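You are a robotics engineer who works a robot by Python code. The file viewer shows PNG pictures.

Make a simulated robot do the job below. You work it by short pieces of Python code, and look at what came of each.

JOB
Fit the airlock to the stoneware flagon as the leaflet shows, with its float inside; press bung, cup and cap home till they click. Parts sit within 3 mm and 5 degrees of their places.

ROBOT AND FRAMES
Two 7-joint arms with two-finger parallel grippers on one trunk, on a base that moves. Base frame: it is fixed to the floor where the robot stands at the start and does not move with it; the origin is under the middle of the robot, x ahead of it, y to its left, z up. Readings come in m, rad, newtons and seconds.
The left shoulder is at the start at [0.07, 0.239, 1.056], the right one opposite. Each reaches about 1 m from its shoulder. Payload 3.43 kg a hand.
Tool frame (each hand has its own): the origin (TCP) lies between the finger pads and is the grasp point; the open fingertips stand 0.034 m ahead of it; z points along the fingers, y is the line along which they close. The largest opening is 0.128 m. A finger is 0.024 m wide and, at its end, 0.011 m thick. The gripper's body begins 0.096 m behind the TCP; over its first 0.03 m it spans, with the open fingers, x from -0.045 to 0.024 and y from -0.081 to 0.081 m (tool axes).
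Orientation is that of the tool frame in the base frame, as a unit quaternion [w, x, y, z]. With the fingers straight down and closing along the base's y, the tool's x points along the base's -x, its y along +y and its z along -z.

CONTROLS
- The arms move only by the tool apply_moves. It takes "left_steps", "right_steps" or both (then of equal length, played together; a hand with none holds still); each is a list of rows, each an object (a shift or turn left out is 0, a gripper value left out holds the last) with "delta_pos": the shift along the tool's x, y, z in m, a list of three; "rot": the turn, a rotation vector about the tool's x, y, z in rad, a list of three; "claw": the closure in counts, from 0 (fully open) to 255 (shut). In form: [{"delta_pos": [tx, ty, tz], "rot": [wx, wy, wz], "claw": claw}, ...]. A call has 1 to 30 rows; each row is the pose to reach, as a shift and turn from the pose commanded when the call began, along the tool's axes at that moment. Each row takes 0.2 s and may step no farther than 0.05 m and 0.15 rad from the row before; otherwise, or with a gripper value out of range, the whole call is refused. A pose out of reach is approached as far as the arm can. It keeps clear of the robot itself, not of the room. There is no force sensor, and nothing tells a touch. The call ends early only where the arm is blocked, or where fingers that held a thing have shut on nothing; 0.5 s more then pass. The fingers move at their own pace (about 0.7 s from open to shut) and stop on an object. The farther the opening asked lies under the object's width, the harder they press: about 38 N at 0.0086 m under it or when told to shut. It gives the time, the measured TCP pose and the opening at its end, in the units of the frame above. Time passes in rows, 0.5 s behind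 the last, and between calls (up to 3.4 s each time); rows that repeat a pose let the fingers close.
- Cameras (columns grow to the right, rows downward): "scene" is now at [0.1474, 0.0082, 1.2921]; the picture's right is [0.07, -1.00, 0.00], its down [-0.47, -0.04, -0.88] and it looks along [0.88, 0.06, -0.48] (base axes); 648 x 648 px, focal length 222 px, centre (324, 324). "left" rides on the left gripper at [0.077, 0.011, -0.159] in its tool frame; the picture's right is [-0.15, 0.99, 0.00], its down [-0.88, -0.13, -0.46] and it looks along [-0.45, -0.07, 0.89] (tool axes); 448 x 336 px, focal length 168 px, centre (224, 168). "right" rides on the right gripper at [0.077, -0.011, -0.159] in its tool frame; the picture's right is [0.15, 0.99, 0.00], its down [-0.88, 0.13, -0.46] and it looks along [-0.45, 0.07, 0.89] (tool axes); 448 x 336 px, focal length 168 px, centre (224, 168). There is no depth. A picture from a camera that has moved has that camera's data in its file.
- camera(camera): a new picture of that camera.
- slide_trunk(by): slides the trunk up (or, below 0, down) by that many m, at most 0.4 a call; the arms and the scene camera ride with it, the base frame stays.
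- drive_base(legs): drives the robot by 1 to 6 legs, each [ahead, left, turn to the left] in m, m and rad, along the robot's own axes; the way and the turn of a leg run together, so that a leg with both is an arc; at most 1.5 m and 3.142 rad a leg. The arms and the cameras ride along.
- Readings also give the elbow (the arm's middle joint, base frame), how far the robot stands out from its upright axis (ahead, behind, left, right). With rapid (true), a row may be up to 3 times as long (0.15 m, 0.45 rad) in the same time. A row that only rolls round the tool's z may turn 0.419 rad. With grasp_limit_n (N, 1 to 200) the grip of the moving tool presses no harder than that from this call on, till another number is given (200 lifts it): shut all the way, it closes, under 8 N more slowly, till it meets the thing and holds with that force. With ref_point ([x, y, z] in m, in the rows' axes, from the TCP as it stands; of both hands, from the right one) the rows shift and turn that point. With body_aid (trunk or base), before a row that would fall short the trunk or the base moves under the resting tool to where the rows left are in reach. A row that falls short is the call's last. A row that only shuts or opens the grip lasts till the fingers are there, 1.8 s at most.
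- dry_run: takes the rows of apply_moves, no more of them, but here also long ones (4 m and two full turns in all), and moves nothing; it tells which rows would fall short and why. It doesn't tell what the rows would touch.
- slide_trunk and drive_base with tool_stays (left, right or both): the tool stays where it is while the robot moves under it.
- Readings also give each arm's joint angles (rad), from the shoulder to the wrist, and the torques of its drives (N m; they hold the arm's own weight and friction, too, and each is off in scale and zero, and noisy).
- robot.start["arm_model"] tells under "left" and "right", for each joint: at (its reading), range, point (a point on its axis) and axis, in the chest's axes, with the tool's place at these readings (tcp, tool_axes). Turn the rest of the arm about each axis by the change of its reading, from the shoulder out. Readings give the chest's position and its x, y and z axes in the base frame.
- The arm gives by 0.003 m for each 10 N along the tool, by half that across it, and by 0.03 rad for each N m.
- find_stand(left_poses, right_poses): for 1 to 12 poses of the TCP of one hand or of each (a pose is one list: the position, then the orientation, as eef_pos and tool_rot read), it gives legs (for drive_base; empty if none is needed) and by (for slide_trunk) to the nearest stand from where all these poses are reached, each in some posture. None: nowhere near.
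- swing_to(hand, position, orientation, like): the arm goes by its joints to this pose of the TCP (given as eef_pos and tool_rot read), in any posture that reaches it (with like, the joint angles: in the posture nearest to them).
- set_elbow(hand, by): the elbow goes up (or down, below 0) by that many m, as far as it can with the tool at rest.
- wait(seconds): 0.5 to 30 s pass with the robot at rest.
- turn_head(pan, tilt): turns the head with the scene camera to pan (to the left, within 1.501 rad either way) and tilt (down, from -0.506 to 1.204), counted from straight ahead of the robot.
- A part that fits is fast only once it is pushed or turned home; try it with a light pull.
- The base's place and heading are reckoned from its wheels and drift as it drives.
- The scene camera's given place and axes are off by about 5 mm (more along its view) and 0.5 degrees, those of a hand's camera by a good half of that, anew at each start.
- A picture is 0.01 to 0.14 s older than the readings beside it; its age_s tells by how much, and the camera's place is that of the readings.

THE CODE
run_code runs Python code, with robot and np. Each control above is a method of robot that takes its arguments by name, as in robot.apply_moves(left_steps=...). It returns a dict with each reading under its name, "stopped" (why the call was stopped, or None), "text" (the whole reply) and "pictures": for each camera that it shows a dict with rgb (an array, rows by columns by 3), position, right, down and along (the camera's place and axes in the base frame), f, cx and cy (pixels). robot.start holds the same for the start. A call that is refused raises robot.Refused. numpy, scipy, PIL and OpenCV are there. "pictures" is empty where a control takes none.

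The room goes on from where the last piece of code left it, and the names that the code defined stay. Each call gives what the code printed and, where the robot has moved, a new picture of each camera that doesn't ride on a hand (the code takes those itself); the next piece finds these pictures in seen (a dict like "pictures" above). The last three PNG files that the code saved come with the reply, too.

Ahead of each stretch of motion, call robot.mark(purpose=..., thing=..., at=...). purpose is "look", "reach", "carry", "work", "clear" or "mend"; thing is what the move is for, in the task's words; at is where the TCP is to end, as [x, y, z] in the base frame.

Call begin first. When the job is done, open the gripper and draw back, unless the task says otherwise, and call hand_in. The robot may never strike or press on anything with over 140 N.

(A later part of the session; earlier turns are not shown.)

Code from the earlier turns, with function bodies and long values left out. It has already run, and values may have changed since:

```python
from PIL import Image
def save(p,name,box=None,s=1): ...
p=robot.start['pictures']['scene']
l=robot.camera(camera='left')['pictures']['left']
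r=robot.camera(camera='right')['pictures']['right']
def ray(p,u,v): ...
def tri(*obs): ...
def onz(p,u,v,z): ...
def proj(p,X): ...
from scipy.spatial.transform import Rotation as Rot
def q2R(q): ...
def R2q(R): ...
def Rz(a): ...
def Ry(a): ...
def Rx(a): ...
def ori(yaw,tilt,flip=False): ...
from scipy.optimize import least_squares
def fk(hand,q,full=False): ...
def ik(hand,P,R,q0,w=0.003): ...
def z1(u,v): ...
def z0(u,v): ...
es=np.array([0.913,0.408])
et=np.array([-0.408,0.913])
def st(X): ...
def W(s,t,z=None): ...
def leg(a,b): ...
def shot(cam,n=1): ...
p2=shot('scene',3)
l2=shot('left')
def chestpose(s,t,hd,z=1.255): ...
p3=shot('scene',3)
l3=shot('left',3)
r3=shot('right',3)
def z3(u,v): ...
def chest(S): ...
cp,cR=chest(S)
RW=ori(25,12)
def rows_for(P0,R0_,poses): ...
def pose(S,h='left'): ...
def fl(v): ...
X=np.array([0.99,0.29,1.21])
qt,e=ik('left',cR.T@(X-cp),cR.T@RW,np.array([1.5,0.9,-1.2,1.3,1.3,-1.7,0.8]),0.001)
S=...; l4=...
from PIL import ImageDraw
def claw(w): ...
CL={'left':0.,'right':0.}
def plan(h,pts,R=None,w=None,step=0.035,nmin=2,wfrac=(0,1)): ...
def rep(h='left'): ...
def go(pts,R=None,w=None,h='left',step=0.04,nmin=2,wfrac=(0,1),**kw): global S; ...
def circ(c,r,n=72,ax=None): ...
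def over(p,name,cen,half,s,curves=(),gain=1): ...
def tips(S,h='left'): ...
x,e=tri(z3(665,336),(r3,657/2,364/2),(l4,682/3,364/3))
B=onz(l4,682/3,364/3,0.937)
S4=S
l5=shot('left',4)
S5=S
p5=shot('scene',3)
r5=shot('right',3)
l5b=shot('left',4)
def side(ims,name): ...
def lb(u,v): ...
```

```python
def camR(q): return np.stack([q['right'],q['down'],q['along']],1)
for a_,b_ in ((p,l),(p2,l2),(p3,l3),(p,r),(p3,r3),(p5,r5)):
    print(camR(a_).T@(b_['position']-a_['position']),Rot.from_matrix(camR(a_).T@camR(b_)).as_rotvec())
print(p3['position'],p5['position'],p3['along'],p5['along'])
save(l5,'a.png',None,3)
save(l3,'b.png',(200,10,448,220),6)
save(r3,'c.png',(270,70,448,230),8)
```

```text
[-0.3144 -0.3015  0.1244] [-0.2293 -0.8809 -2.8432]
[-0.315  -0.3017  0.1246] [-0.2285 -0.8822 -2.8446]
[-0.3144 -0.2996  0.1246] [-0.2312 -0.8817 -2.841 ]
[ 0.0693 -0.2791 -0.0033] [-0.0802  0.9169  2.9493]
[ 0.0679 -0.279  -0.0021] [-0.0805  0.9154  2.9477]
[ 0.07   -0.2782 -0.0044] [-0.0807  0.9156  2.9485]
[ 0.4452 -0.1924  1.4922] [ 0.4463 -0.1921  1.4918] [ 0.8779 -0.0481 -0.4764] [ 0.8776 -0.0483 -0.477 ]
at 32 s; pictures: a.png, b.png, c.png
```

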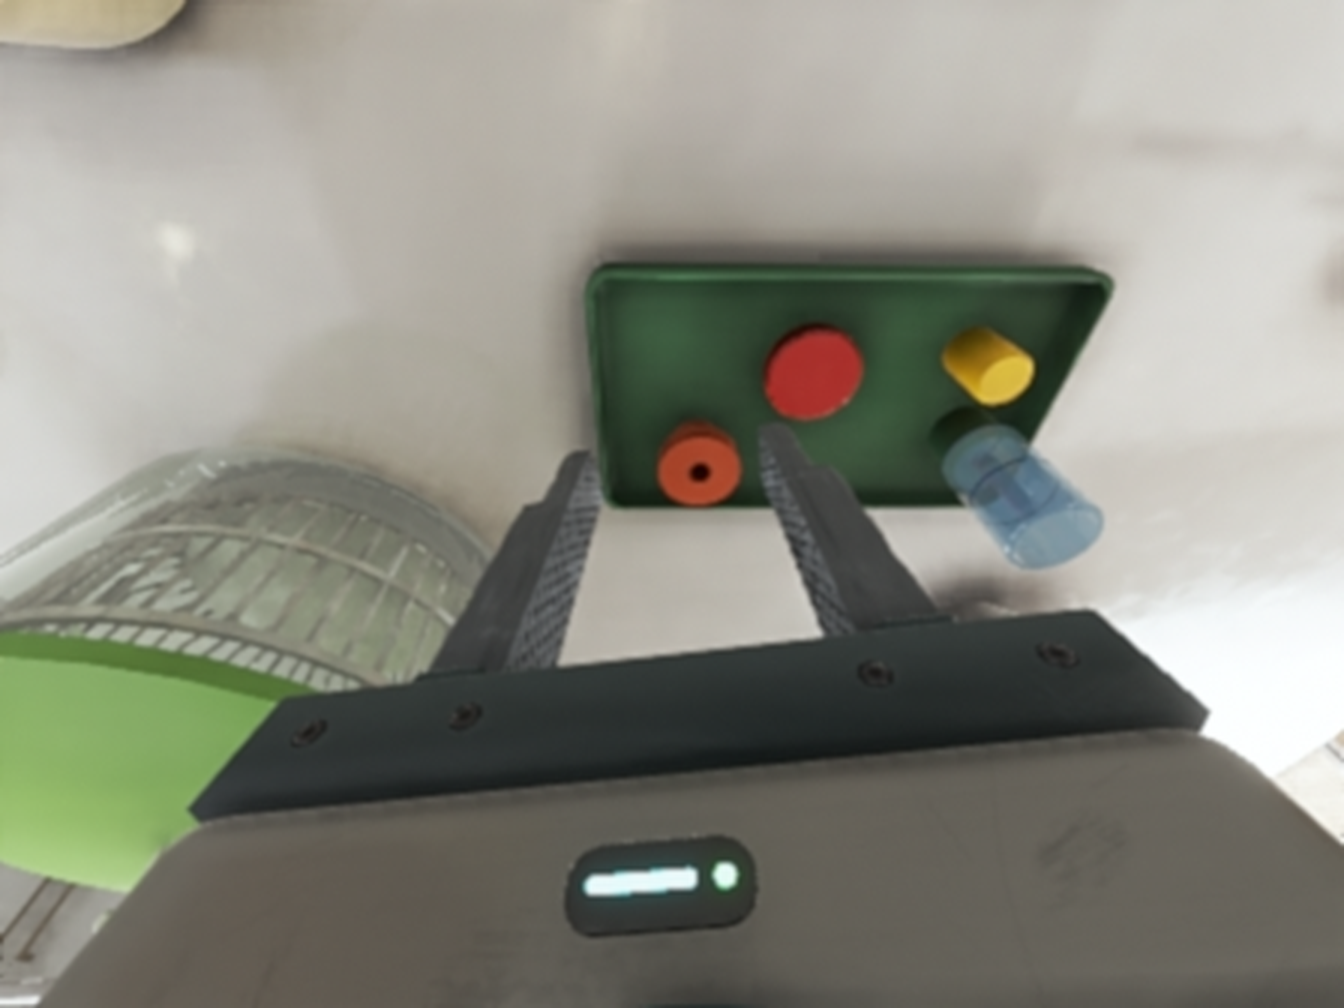

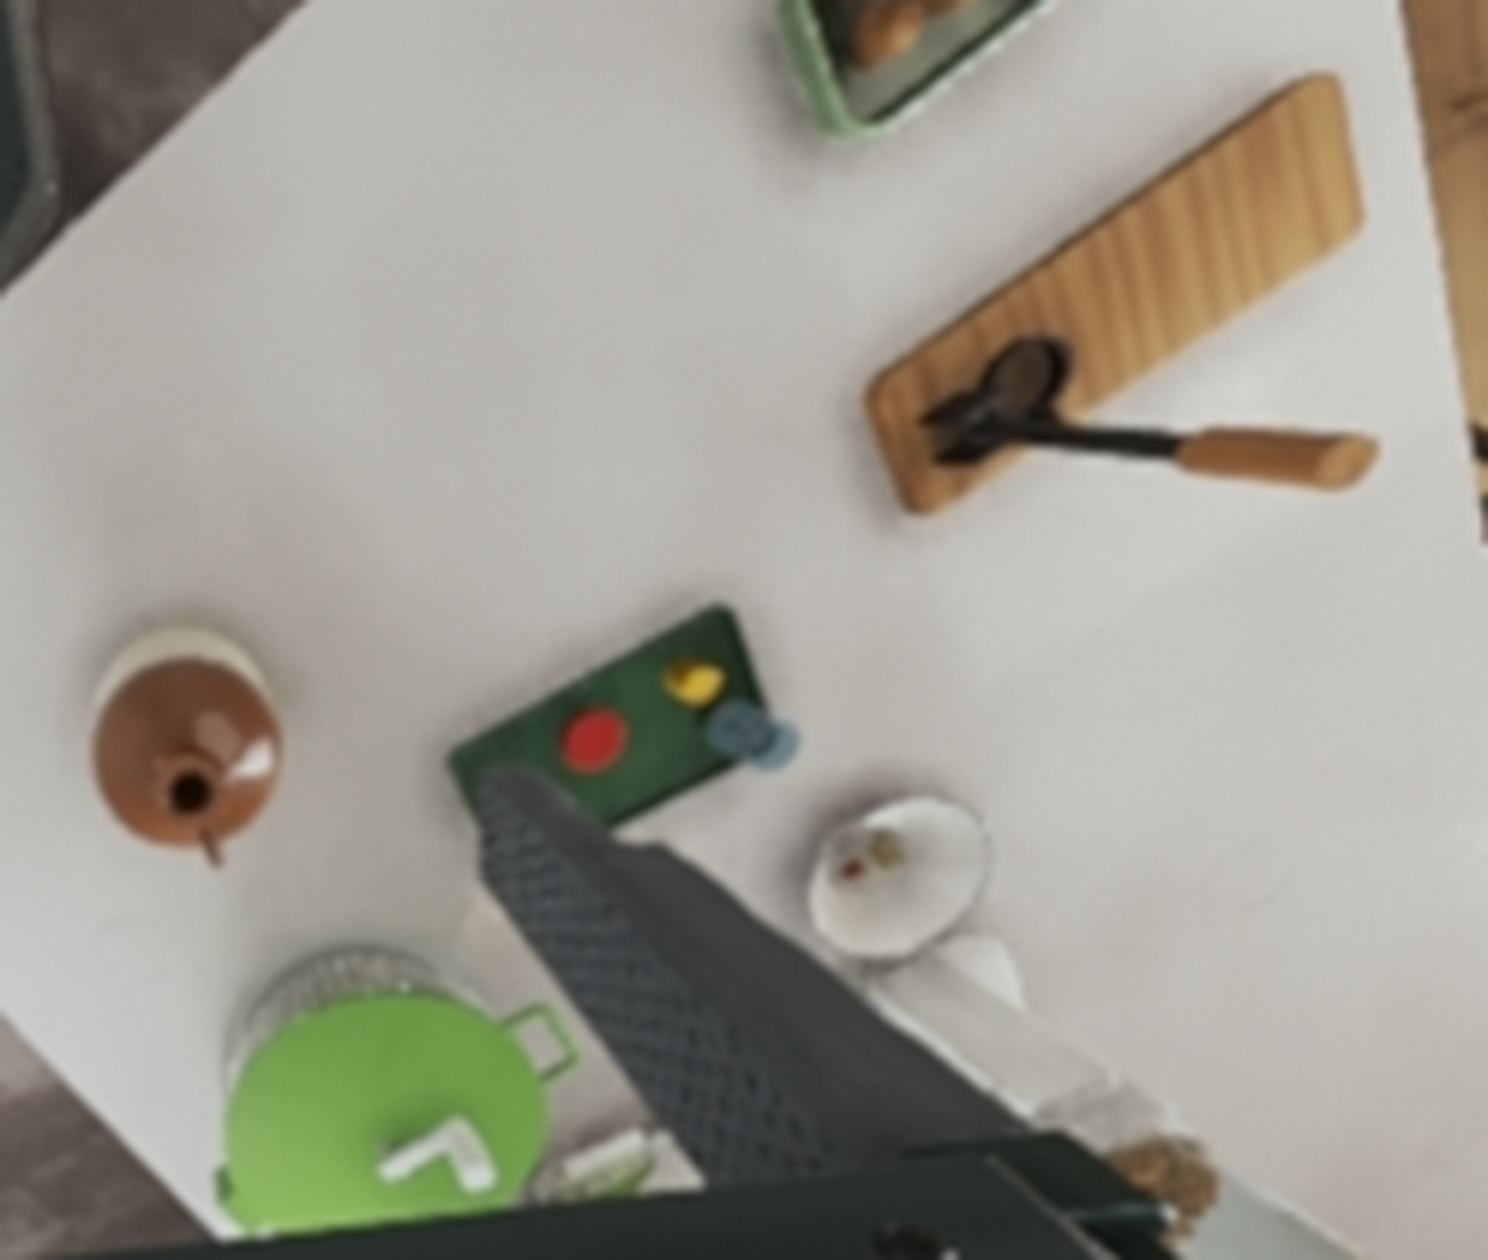

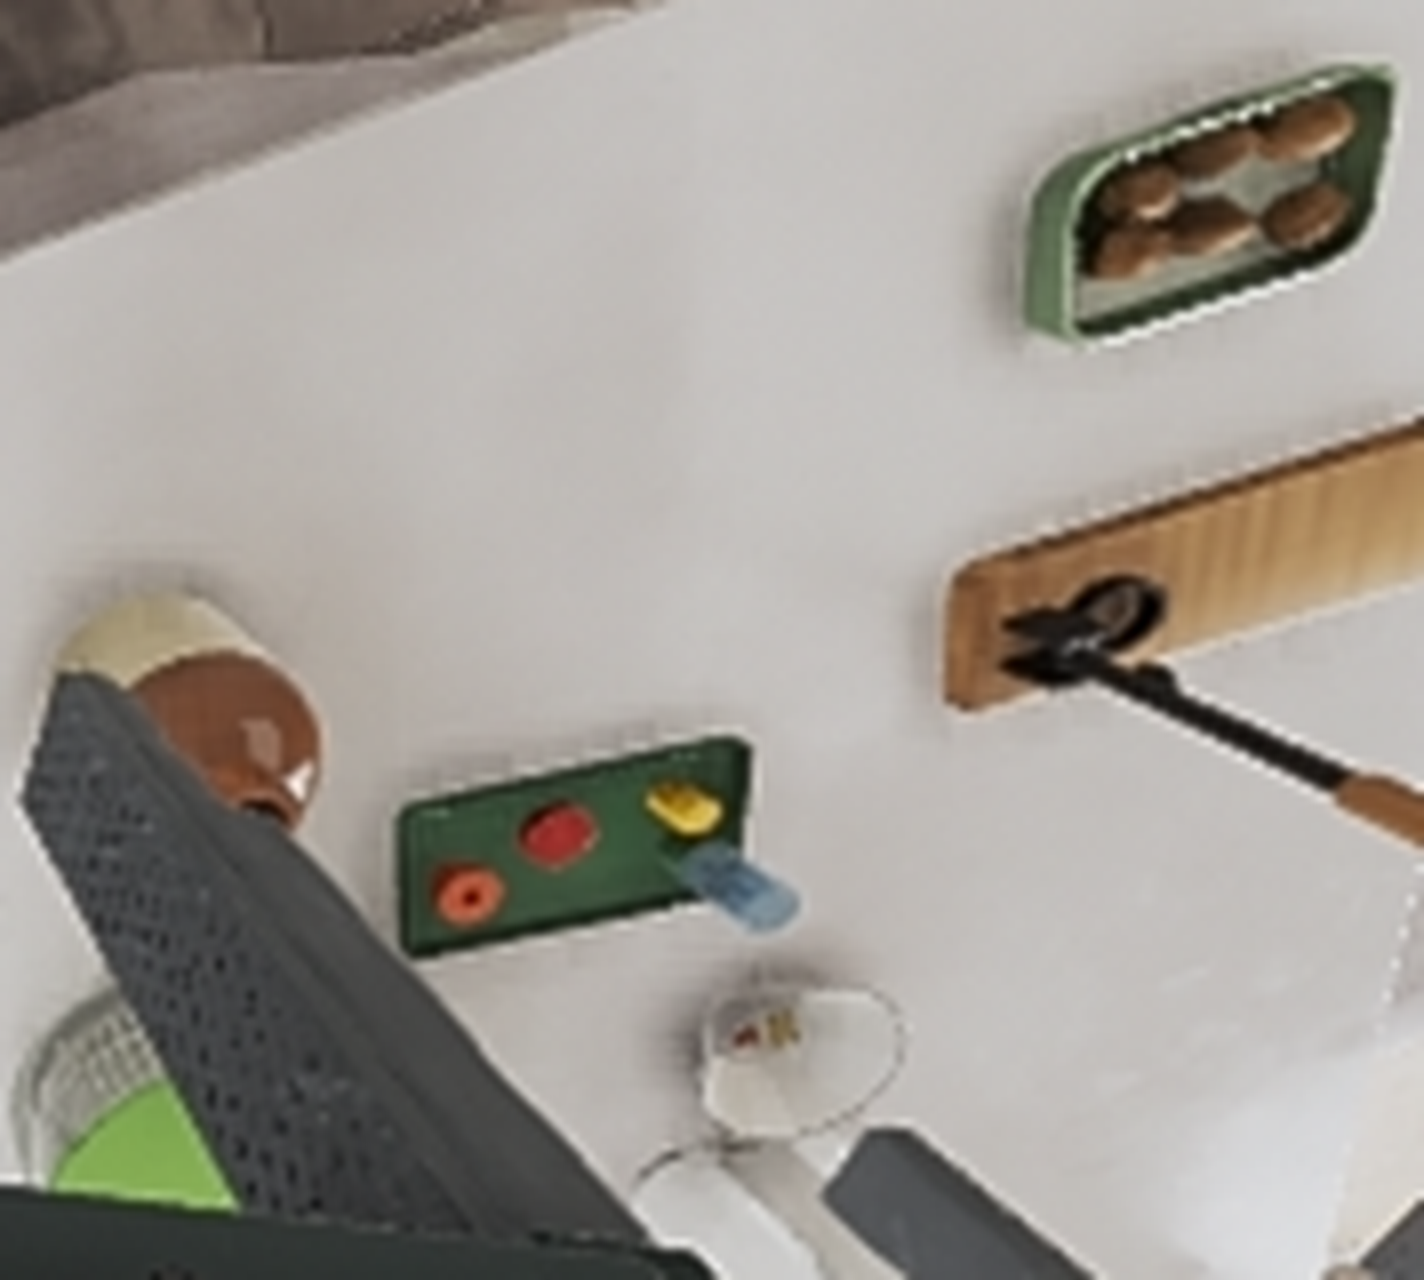

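```python
PICS=dict(p3=(p3,'scene'),p5=(p5,'scene'),l3=(l3,'left'),l4=(l4,'left'),l5=(l5,'left'),r3=(r3,'right'),r5=(r5,'right'))
def U(pic,o,s): return lambda u,v,sg=0.4:(pic,o[0]+u/s,o[1]+v/s,sg)
L3=U('l3',(200,10),6);R3=U('r3',(270,70),8);L4=U('l4',(146,80),7);L4f=U('l4',(0,0),3);L5=U('l5',(150,40),6);L5f=U('l5',(0,0),3)
P3=U('p3',(85,335),7);P5=U('p5',(85-110,335),7);R3z=U('r3',(311,145),11);R5=U('r5',(311-64,145),11);P3f=U('p3',(0,300),4)
OBS=dict(
 cap=[L3(594,741),L4(756,217),L5(729,509,.3),P3(404,439),P5(1173,438),R3z(319,324),R5(1023,324)],
 flo=[L3(705,685,.6),L4(990,217),L5(1114,521,.3),P3(180,459),P5(946,457),R3z(508,299,.6)],
 b0=[L4(570,290,.25),P3(568,343),R3z(197,409)],
 b1=[L5(499,705,.25),P5(1312,321),R5(934,437)],
 cup=[L3(771,744,.7),L5f(1056,531,.7),P3(139,310,.8),R3z(612,421,.7),L4(1038,394,.7)],
 mouth=[L3(190,793),P3f(849,297),L4f(168,8,2)],
 t1=[L3(450,757,.7),L4(483,83,.7),L5f(597,273,.9),R3z(103,293,.7),P3(640,457,1)],
 t2=[L3(726,608,.7),L4(1102,90,.7),L5f(1109,276,.9),R3z(577,196,.7),P3(40,576,1)],
 t3=[L4(486,402,.7),L5f(605,502,.7),R3z(106,488,.7),P3(684,283,.8)],
 berry=[L3(852,868),L4(988,654),R3(745,1037)],
 corner=[('p3',361,473,.7),('l3',141,117,.7),('r3',218,123,.7)],
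 loop1=[L3(548,1009,.6),L4(395,680,.6),P3f(733,161,1)],
 loop2=[L3(573,1056,.6),L4(413,792,.6),P3f(738,131,1)],
 board=[L3(920,512,.8),L4f(1066,297,.8),R3(955,706,.8)],
)
FO=[(146+213/7,80+627/7,-.012,-.064,1),(146+941/7,80+540/7,-.012,.064,1),(146+168/7,80+508/7,.012,-.064,1),(146+940/7,80+402/7,.012,.064,1),
    (150+303/6,40+765/6,-.012,-.033,1),(150+624/6,40+720/6,-.012,.033,1),(150+280/6,40+655/6,.012,-.033,1),(150+619/6,40+605/6,.012,.033,1),
    (146+160/7,80+740/7,-.012,-.064,0),(146+120/7,80+820/7,-.012,-.064,0),(146+1030/7,80+660/7,-.012,.064,0),(146+1110/7,80+765/7,-.012,.064,0),
    (150+215/6,40+1090/6,-.012,-.033,0),(150+748/6,40+1030/6,-.012,.033,0)]
ms=[]
for q,s_ in ((l,robot.start),(l4,S4),(l5,S5)):
    P,R=pose(s_);ms.append((R.T@(q['position']-P),R.T@camR(q)))
mt=np.mean([m[0] for m in ms],0);mR=Rot.from_matrix([m[1] for m in ms]).mean().as_matrix();print(mt)
LT=dict(position=mt,right=mR[:,0],down=mR[:,1],along=mR[:,2],f=168.5,cx=224.,cy=168.)
def corr(q,e):
    Rm=camR(q);R2=Rm@Rot.from_rotvec(e[3:6]).as_matrix();o=dict(q)
    o.update(position=q['position']+Rm@e[:3],right=R2[:,0],down=R2[:,1],along=R2[:,2]);return o
def BA(usef=True):
    cams=['scene','left','right'];pn=list(PICS);on=list(OBS)
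    X0=np.array([tri(*[(PICS[o[0]][0],o[1],o[2]) for o in OBS[n]])[0] for n in on])
    sm=np.array([[.004,.004,.008,.007,.007,.007],[.0025,.0025,.005,.004,.004,.004],[.0025,.0025,.005,.004,.004,.004]]);sp=np.array([.0006]*3+[.001]*3)
    def un(x): return x[:18].reshape(3,6)*sm,x[18:18+6*len(pn)].reshape(-1,6)*sp,X0+x[18+6*len(pn):-len(FO)].reshape(-1,3)*.001,x[-len(FO):]*.001
    def f(x):
        m,e,X,zs=un(x);res=list(x[:18+6*len(pn)])
        Q={n:corr(PICS[n][0],m[cams.index(PICS[n][1])]+e[i]) for i,n in enumerate(pn)}
        for i,n in enumerate(on):
            for o in OBS[n]: res+=list((proj(Q[o[0]],X[i])-o[1:3])/o[3])
        q=corr(LT,m[1])
        for o,z in zip(FO,zs):
            res+=list((proj(q,[o[2],o[3],.034+z])-o[:2])/(0.7 if usef else 1e3));res.append(z/(.001 if o[4] else 1))
        return np.array(res)
    s=least_squares(f,np.zeros(18+6*len(pn)+X0.size+len(FO)),loss='soft_l1',f_scale=1.5)
    m,e,X,zs=un(s.x);print('cost',s.cost,len(s.fun)-len(s.x));print(m*1000)
    for n,x in zip(on,X):print(n,x)
    return dict(zip(cams,m)),dict(zip(on,X))
BA(False);ME,XE=BA(True)
```

```text
[ 0.0769  0.012  -0.1594]
cost 11.335969235864173 98
[[-1.6751  1.0526  3.7086 -0.0847 -3.3381 -0.2438]
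 [-0.9315 -0.7639 -2.4996 -0.587  -1.1136 -2.1614]
 [-0.3221 -0.5726 -3.006   1.5825  0.5109 -0.8505]]
cap [1.0126 0.3858 0.9204]
flo [0.9837 0.4583 0.9427]
b0 [1.0504 0.324  0.9422]
b1 [1.0674 0.3451 0.9423]
cup [1.0207 0.4795 0.9952]
mouth [0.9126 0.0797 1.095 ]
t1 [0.9997 0.2769 0.9122]
t2 [0.9366 0.4838 0.9238]
t3 [1.1144 0.3068 0.9223]
berry [1.1798 0.581  0.922 ]
corner [ 0.7464 -0.2961  0.9115]
loop1 [1.1602 0.2904 1.0482]
loop2 [1.2064 0.3068 1.0537]
board [0.9123 0.626  0.9123]
cost 18.78799882487143 98
[[-1.4666  4.1968  6.3165 -2.8208 -0.1701  0.4178]
 [-3.0371 -3.2629  6.3493 -1.8327  1.7856 -0.5626]
 [-1.0471 -0.6607 -0.3954  1.985  -2.0778 -1.0568]]
cap [1.017  0.3866 0.911 ]
flo [0.9878 0.4593 0.9338]
b0 [1.0549 0.3247 0.9327]
b1 [1.072  0.3455 0.9331]
cup [1.0248 0.4802 0.9868]
mouth [0.9163 0.0796 1.0864]
t1 [1.0038 0.2772 0.9029]
t2 [0.9405 0.4849 0.915 ]
t3 [1.1193 0.3072 0.9126]
berry [1.1857 0.5837 0.9115]
corner [ 0.7502 -0.2994  0.8965]
loop1 [1.1649 0.2906 1.0389]
loop2 [1.2116 0.3071 1.0442]
board [0.9162 0.6277 0.9034]
at 32 s; pictures: none, as the robot has not moved
```

```python
def C(q,cam='left'): return corr(q,ME[cam])
ez=np.array([0,0,1.])
cl=C(l5);cs=C(p5,'scene')
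B=onz(cl,*lb(499,705)[1:],0.933);K=onz(cl,*lb(729,509)[1:],0.911);F=onz(cl,*lb(1114,521)[1:],0.934);U_=onz(cl,1056/3,531/3,0.987);print(B,K,F,U_)
cur=[tips(S),circ(B,.019,36),circ(B-.011*ez,.019,36),circ(B-.033*ez,.012,36),np.r_[circ(K,.0215,36),circ(F,.012,24),circ(U_,.018,36),circ(B,.0045,12)],np.r_[circ(K-.010*ez,.0215,36),circ(F-.033*ez,.012,24),circ(U_-.055*ez,.018,36)]]
over(cl,'a.png',(245,140),50,12,cur,1.5);over(cl,'b.png',(335,148),50,12,cur,1.2)
side([over(cs,None,(155,388),24,16,cur,1.5),over(p,None,(256,302),16,24,[],1.5)],'c.png')
```

```text
[1.0727 0.3452 0.933 ] [1.0176 0.3862 0.911 ] [0.9883 0.4589 0.934 ] [1.0252 0.4792 0.987 ]
at 32 s; pictures: a.png, b.png, c.png
```

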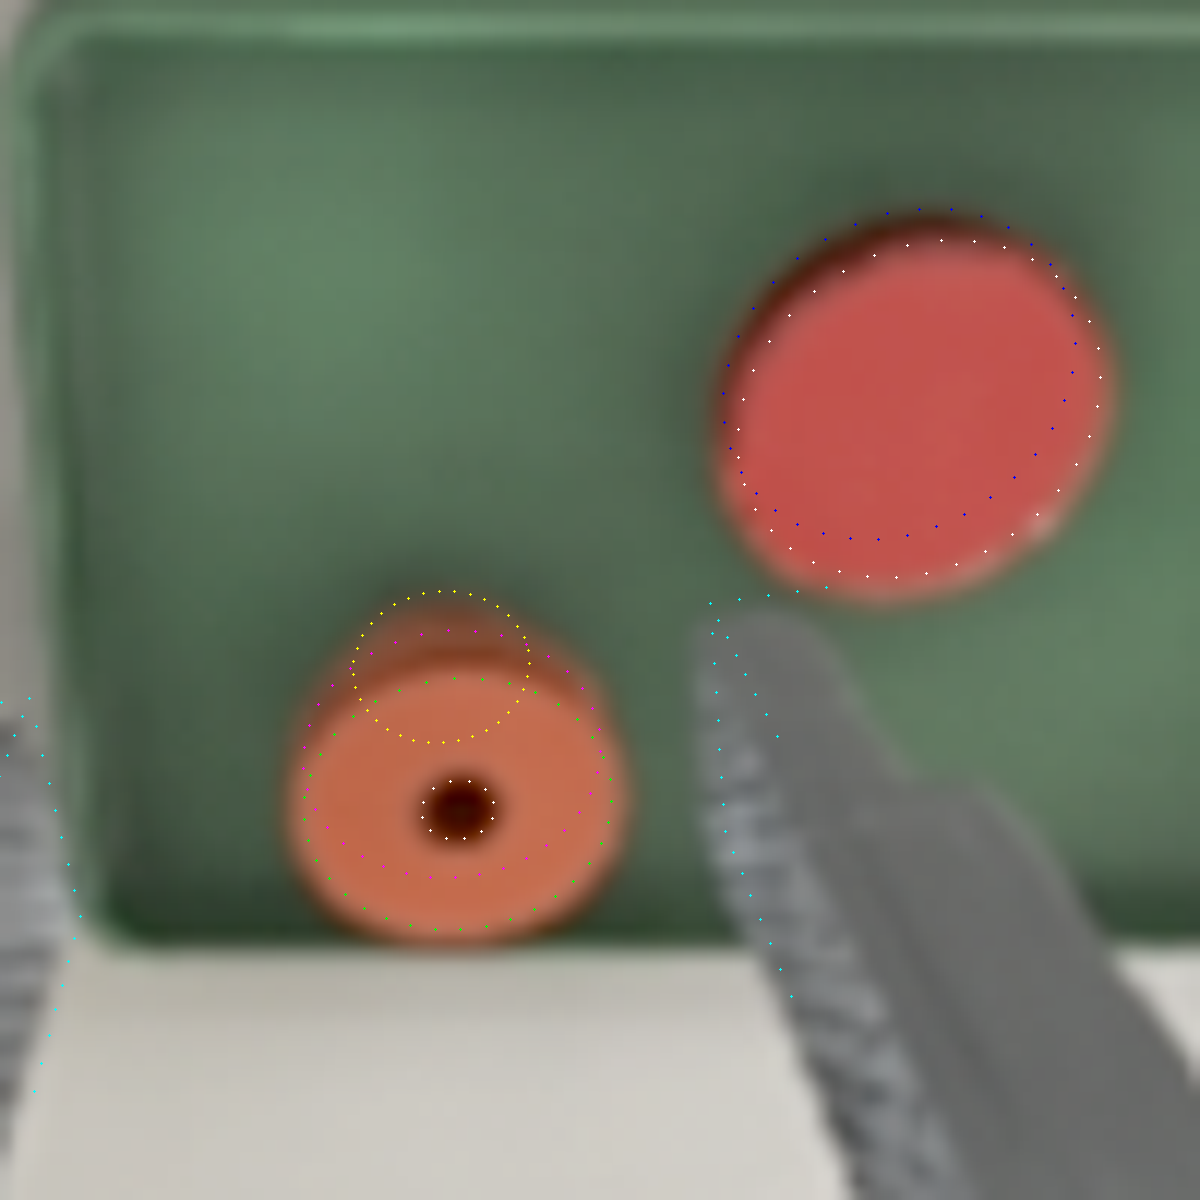

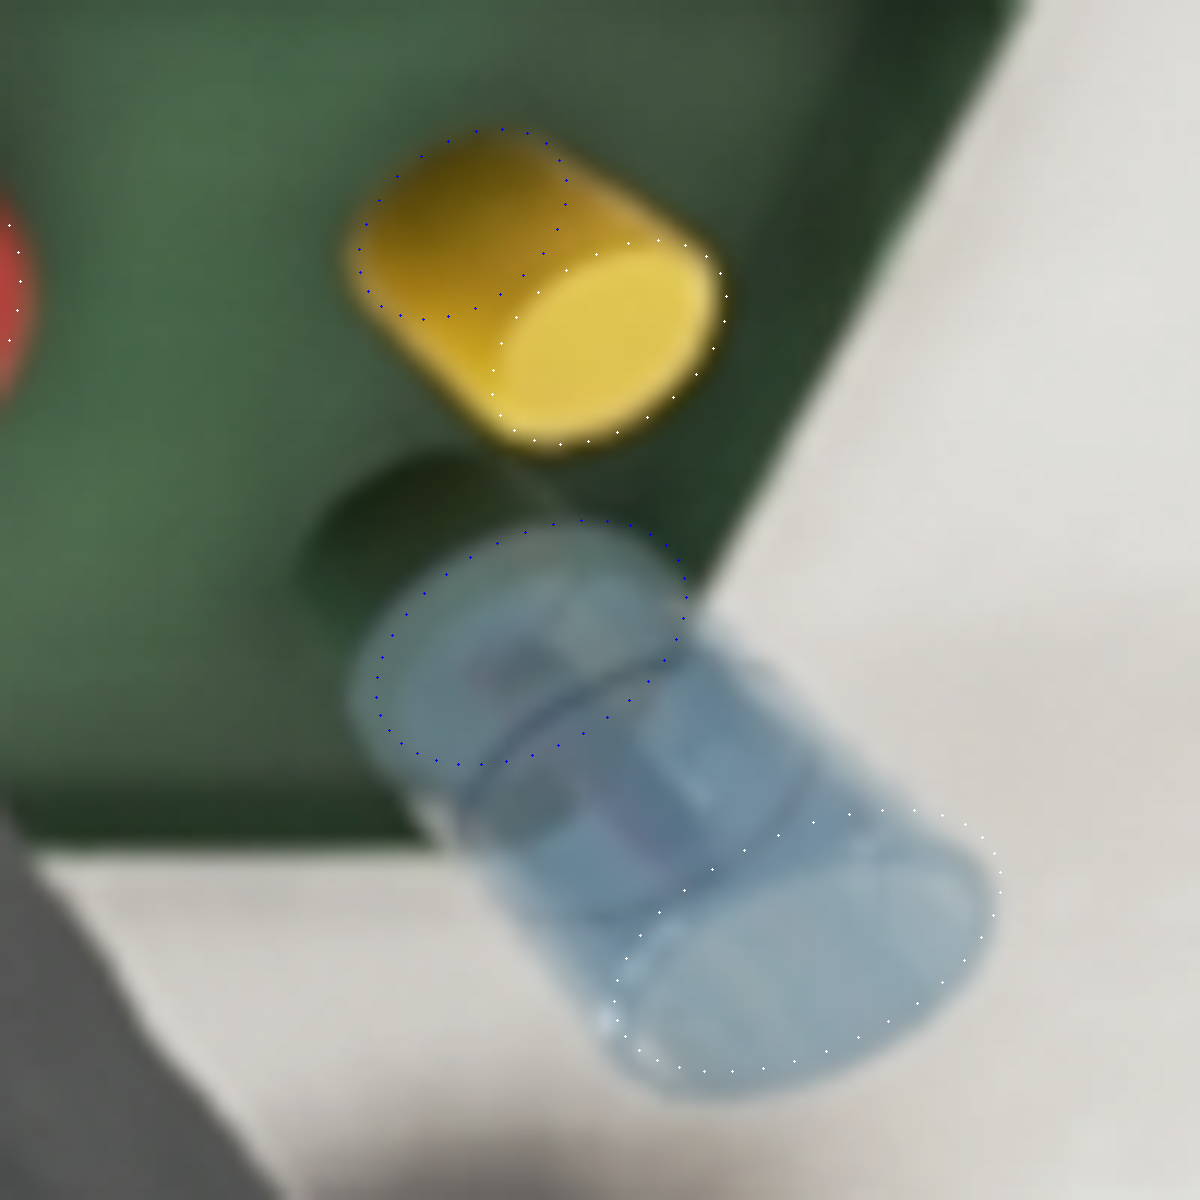

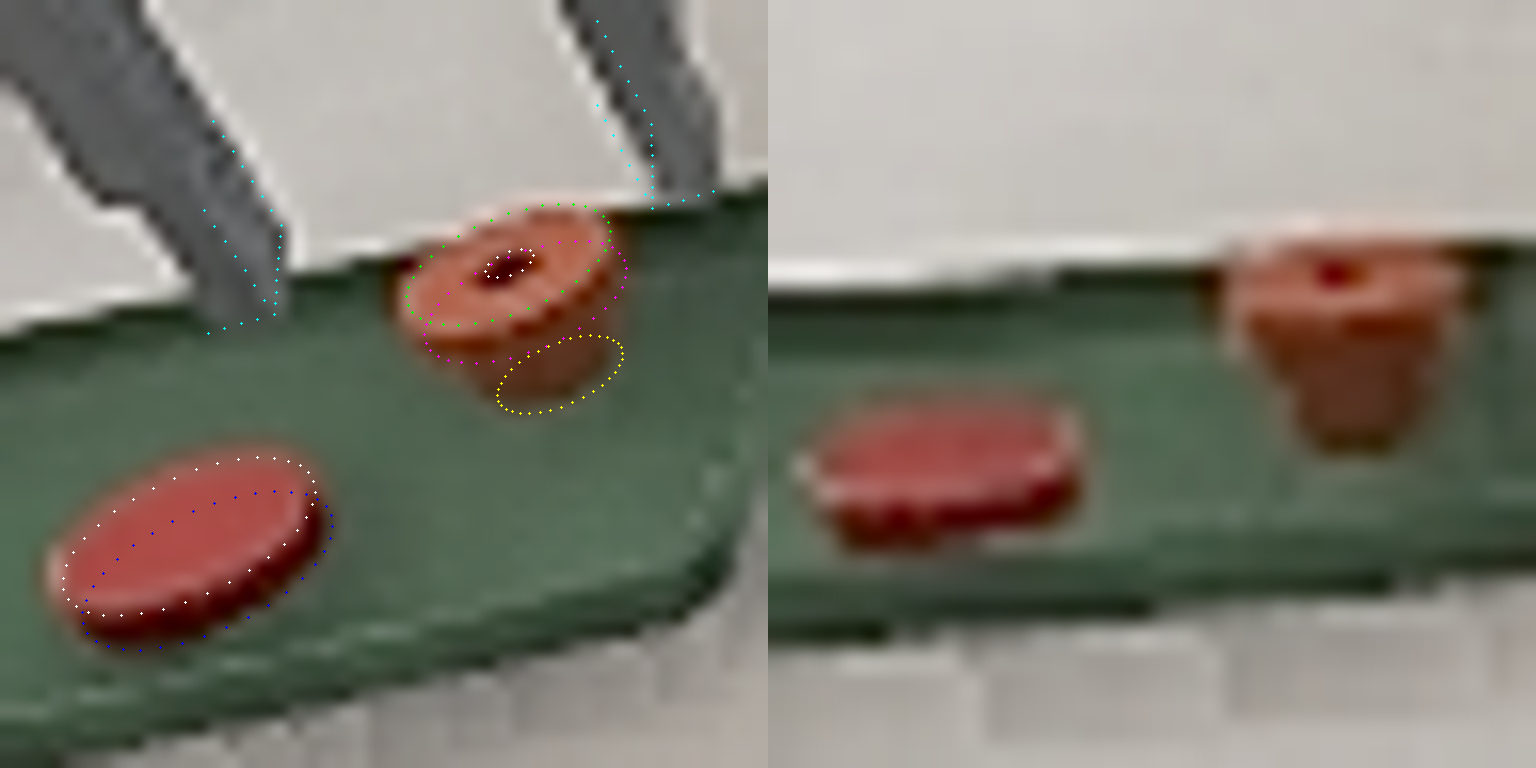

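```python
B=np.array([1.0724,0.3454,0.933]);RB=ori(25,4)
T=B-0.008*ez-0.034*RB[:,2]
M=XE['mouth'].copy()
Tm=M+0.002*ez-0.034*RB[:,2]
print(robot.dry_run(left_steps=rows_for(*pose(S),[(T+0.04*ez,RB),(T,RB),(T+0.2*ez,RB),(Tm+0.06*ez,RB),(Tm-0.02*ez,RB)]))['text'])
robot.mark(purpose="reach",thing="bung",at=fl(T))
go([T+0.04*ez,T],RB,step=0.02,w=0.06)
l6=shot('left',4);p6=shot('scene',3);S6=S
cur=[tips(S),np.r_[circ(B,.0205,36),circ(B,.005,12)],circ(B-.010*ez,.0205,36)]
side([over(C(l6),None,(226,160),40,10,cur,1.5),over(C(p6,'scene'),None,(162,378),24,16,cur,1.5)],'a.png');print(T)
```

```text
every row is in reach
t 34.0 stopped None pos [1.0718, 0.3433, 0.9583] rot [0.034, -0.215, 0.976, 0.007] w 0.0601 
  q [1.34, 0.923, -1.265, 0.899, 1.353, -1.517, 0.517] tau [23.54, 6.1, 4.32, 1.47, -0.13, 0.21, 0.09] elbow [0.7123, 0.3309, 1.1984] chest [0.3042, -0.1812, 1.2552] {"left joints allow a turn about the tool's z of": [3.491, -2.443]}
[1.0703 0.3444 0.9589]
at 34 s; pictures: scene, a.png
```

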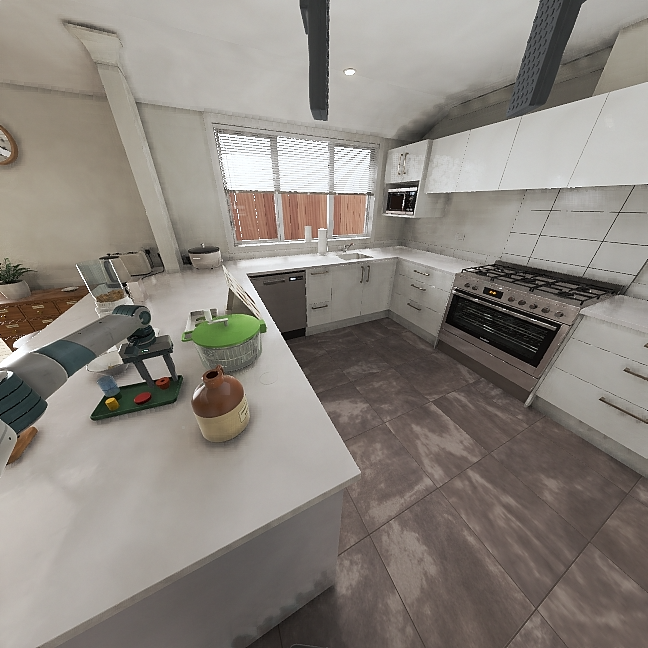

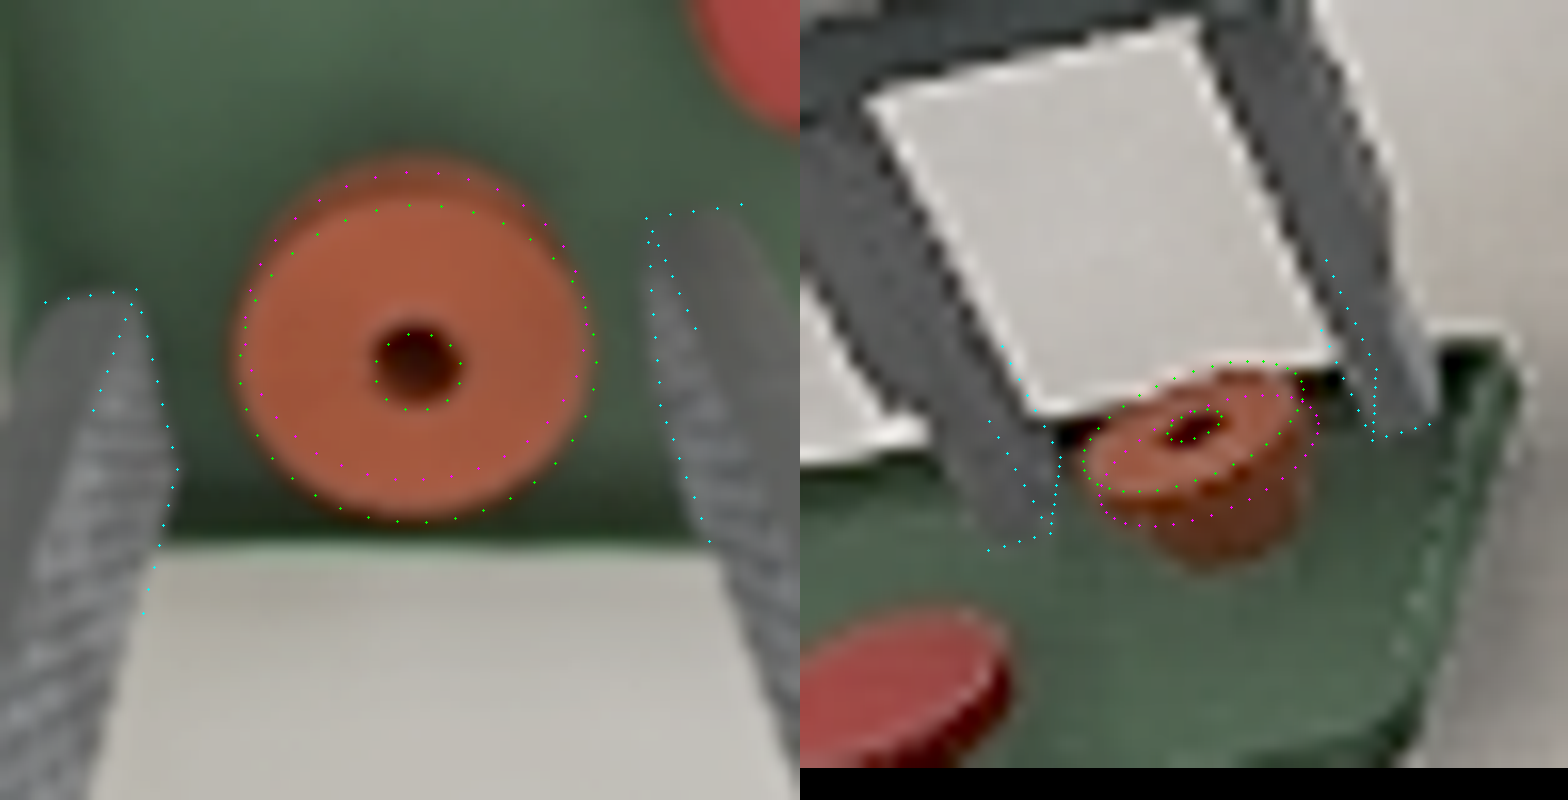

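```python
def grip(w,h='left',**kw):
    global S
    S=robot.apply_moves(**{h+'_steps':[dict(claw=int(round(claw(w))))]},**kw);CL[h]=claw(w);rep(h)
grip(0.0)
l7=shot('left',4);p7=shot('scene',3);S7=S
cur=[tips(S),np.r_[circ(B,.0205,36),circ(B,.005,12)],circ(B-.012*ez,.0205,36)]
side([over(C(l7),None,(226,160),40,10,cur,1.5),over(C(p7,'scene'),None,(162,378),24,16,cur,1.5)],'a.png')
cur=[circ(M,.0145,30),circ(M,.025,40)]
side([over(C(p7,'scene'),None,(212,378),20,14,cur,1.5),over(C(l4),None,(60,20),40,7,cur,1.5),over(C(l3),None,(232,142),14,20,cur,1.5)],'b.png')
```

```text
t 35.4 stopped None pos [1.0715, 0.3435, 0.9583] rot [0.033, -0.215, 0.976, 0.007] w 0.0385 
  q [1.34, 0.925, -1.264, 0.899, 1.353, -1.517, 0.517] tau [23.49, 6.05, 4.68, 1.6, 0.02, 0.12, 0.13] elbow [0.7123, 0.3309, 1.1984] chest [0.3043, -0.1811, 1.2552] {"left joints allow a turn about the tool's z of": [3.491, -2.443]}
at 35 s; pictures: scene, a.png, b.png
```

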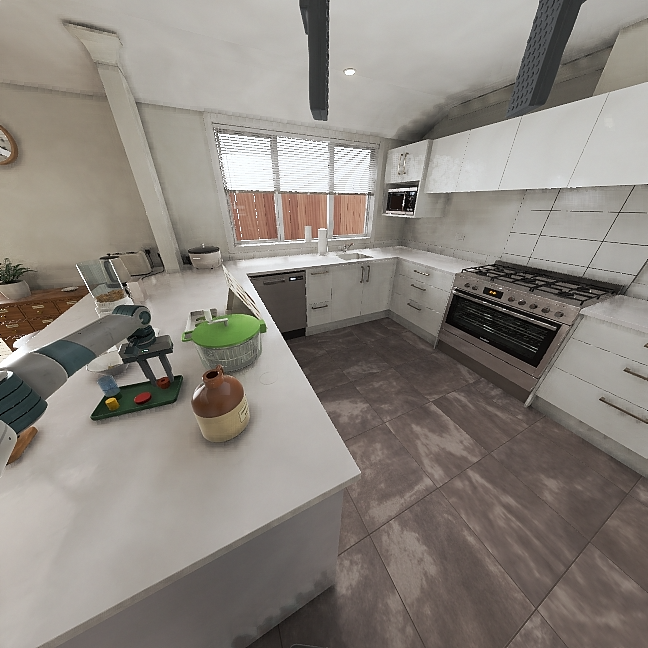

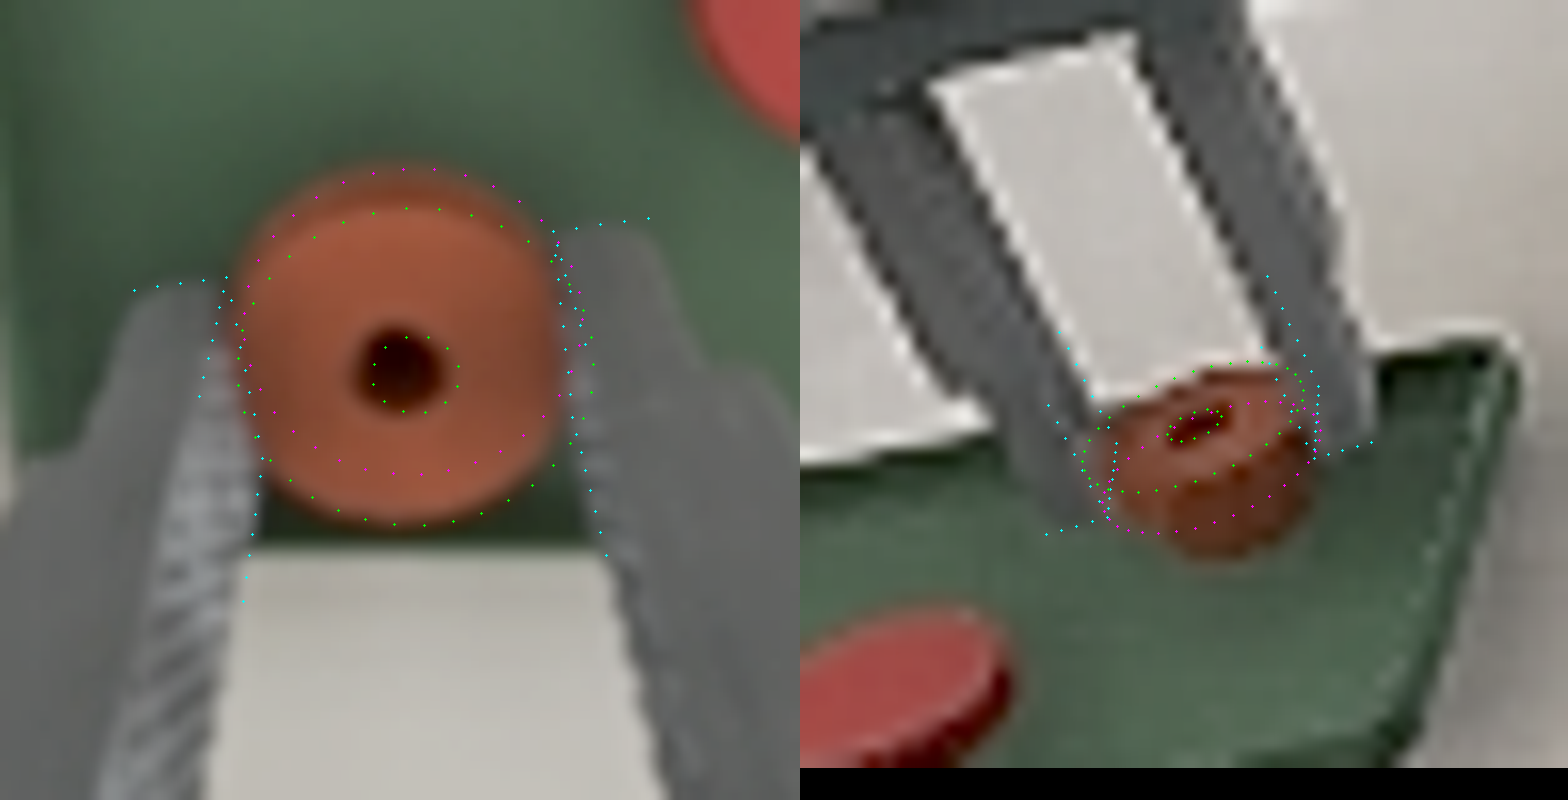

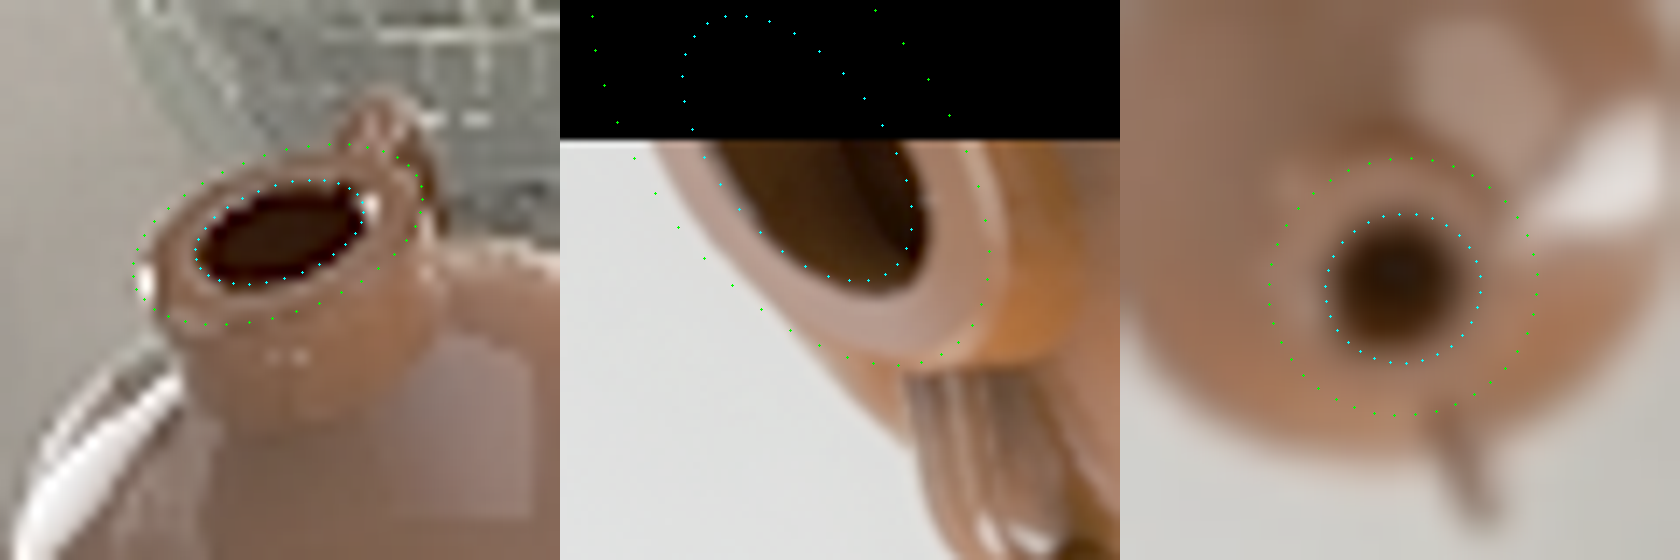

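```python
M=np.array([0.917,0.0805,1.0855])
Tm=M+0.003*ez-0.034*RB[:,2]
robot.mark(purpose="carry",thing="bung",at=fl(Tm))
P=pose(S)[0]
es3=np.r_[es,0];et3=np.r_[et,0]
go([P+np.array([-0.01,-0.005,0.17]),Tm+0.10*ez+0.07*es3+0.06*et3,Tm+0.065*ez+0.018*es3+0.012*et3],RB)
l8=shot('left',4);p8=shot('scene',3);S8=S
LTc=C(LT)
P7,R7=pose(S7);bt=R7.T@(onz(C(l7),186+39.9,120+36.8,0.933)-P7);print(bt)
P,R=pose(S);Bn=P+R@bt
cur=[tips(S),np.r_[circ(Bn,.0205,36),circ(Bn,.005,12)],np.r_[circ(Bn-.012*ez,.0205,36),circ(Bn-.032*ez,.012,24)],np.r_[circ(M,.0145,30),circ(M,.0245,40)]]
side([over(C(l8),None,(222,135),50,8,cur,1.5),over(C(p8,'scene'),None,(204,358),32,13,cur,1.5)],'a.png')
```

```text
t 39.1 stopped None pos [0.9254, 0.0985, 1.1863] rot [0.035, -0.215, 0.976, 0.008] w 0.0385 
  q [1.84, 0.958, -1.487, 1.782, 1.714, -1.819, 1.401] tau [20.68, -1.54, 5.94, -1.41, 0.03, 0.12, 0.06] elbow [0.6986, 0.3412, 1.3295] chest [0.3022, -0.1825, 1.2562] {"left joints allow a turn about the tool's z of": [4.363, -1.571]}
[ 0.0013 -0.0004  0.0253]
at 39 s; pictures: scene, a.png
```

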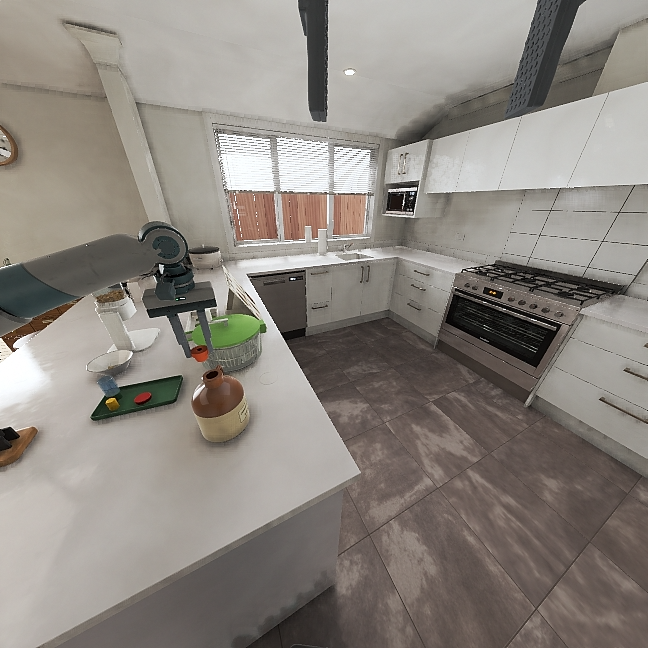

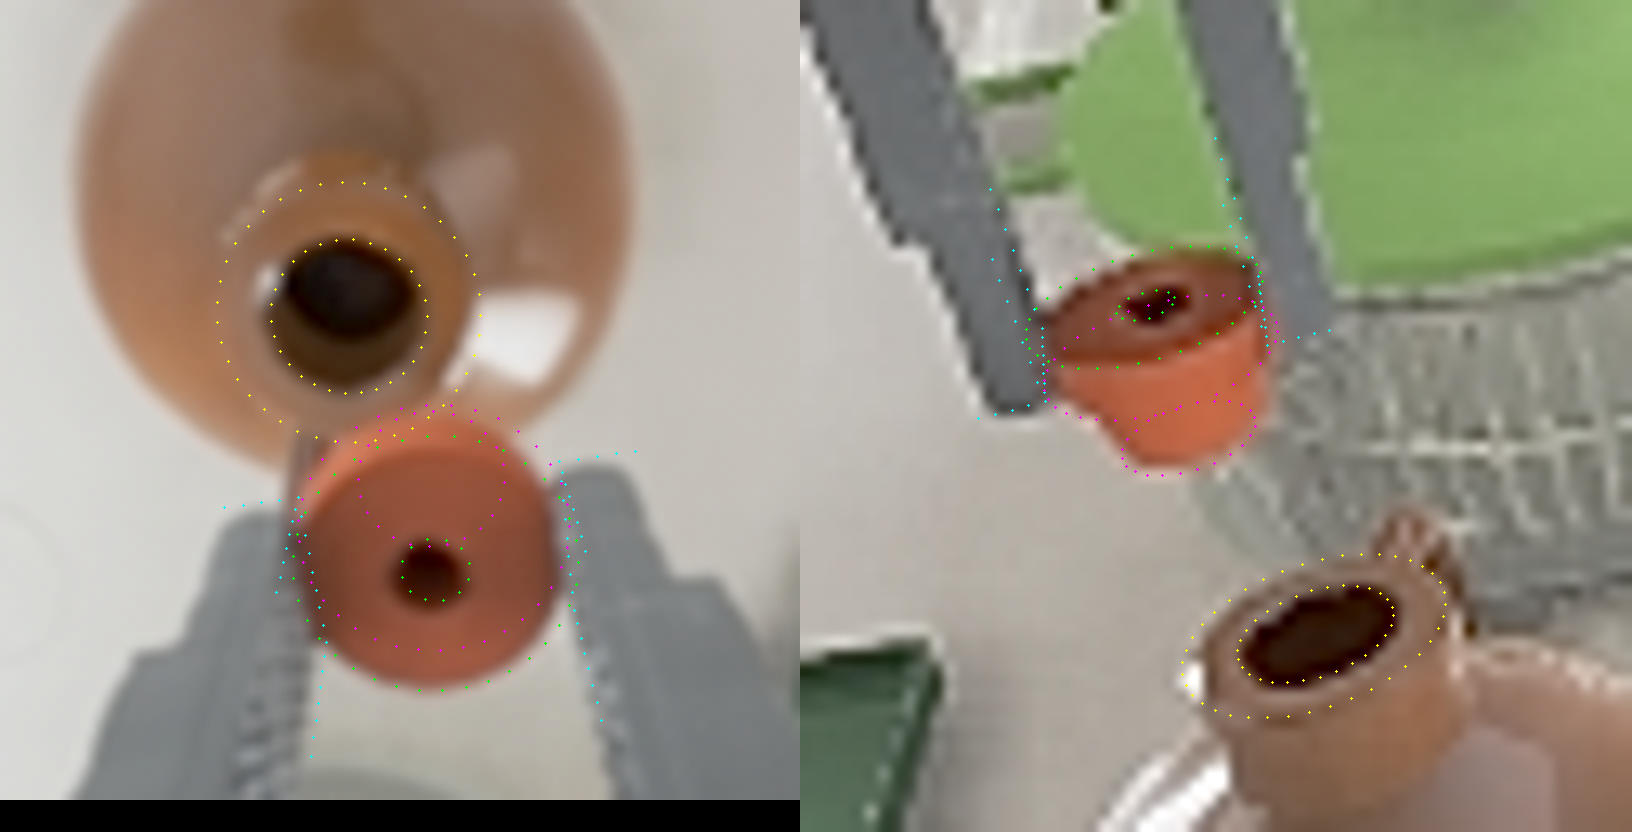

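```python
cl=C(l8);cs=C(p8,'scene')
m8=tri((cl,172+346/8,85+314/8),(cs,172+(1319-800)/13,326+638/13));b8=tri((cl,172+428/8,85+573/8),(cs,172+(1155-800)/13,326+307/13));print(m8,b8,Bn)
mm=onz(cl,172+346/8,85+314/8,1.0855);bb=onz(cl,172+428/8,85+573/8,Bn[2]);print(mm-bb,m8[0]-b8[0])
def wrench(S,S0,h='left'):
    q=np.array(S[h+'_joint angles']);P,R=fk(h,q);J=np.zeros((6,7))
    for i in range(7):
        d=np.zeros(7);d[i]=1e-5;P2,R2=fk(h,q+d);J[:3,i]=(P2-P)/1e-5;J[3:,i]=Rot.from_matrix(R2@R.T).as_rotvec()/1e-5
    dt=np.array(S[h+'_joint torques'])-np.array(S0[h+'_joint torques']);w=1/np.array([1.,1,.6,.6,.15,.15,.1])
    A=np.r_[J.T*w[:,None],np.c_[np.zeros((3,3)),np.eye(3)/0.2]]
    x=np.linalg.lstsq(A,np.r_[dt*w,0,0,0],rcond=None)[0];cR=chest(S)[1]
    return np.round(cR@x[:3],1)
d=0.5*((mm-bb)+(m8[0]-b8[0]));P=pose(S)[0]
Th=np.array([P[0]+d[0],P[1]+d[1],P[2]+d[2]+0.012]);print('home',Th)
robot.mark(purpose="carry",thing="bung",at=fl(Th))
go([Th+0.045*ez,Th+0.028*ez,Th+0.014*ez],RB,step=0.012)
l9=shot('left',4);p9=shot('scene',3);S9=S
P,R=pose(S);Bn=P+R@bt;print(Bn,wrench(S9,S8))
cur=[tips(S),np.r_[circ(Bn,.0205,36),circ(Bn,.005,12)],np.r_[circ(Bn-.012*ez,.0205,36)],np.r_[circ(M,.0145,30),circ(M,.0245,40)]]
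side([over(C(l9),None,(226,150),40,10,cur,1.5),over(C(p9,'scene'),None,(210,370),24,17,cur,1.5)],'a.png')
```

```text
(array([0.9164, 0.0798, 1.0848]), [np.float64(0.00010111566218791984), np.float64(0.00010111566218783892)]) (array([0.9274, 0.0976, 1.1596]), [np.float64(4.0354757698371446e-05), np.float64(4.035475769808301e-05)]) [0.926  0.0983 1.161 ]
[-0.0104 -0.0177 -0.0755] [-0.011  -0.0178 -0.0749]
home [0.9147 0.0808 1.1231]
t 41.0 stopped None pos [0.9143, 0.0801, 1.1384] rot [0.035, -0.216, 0.976, 0.007] w 0.0385 
  q [1.782, 0.963, -1.531, 1.869, 1.676, -1.73, 1.475] tau [21.24, -1.58, 5.69, -1.32, 0.02, 0.17, 0.04] elbow [0.6999, 0.3402, 1.3137] chest [0.3031, -0.1814, 1.2562] {"left joints allow a turn about the tool's z of": [4.363, -1.571]}
[0.9149 0.0799 1.1131] [ 0.1 -0.1 -0. ]
at 41 s; pictures: scene, a.png
```

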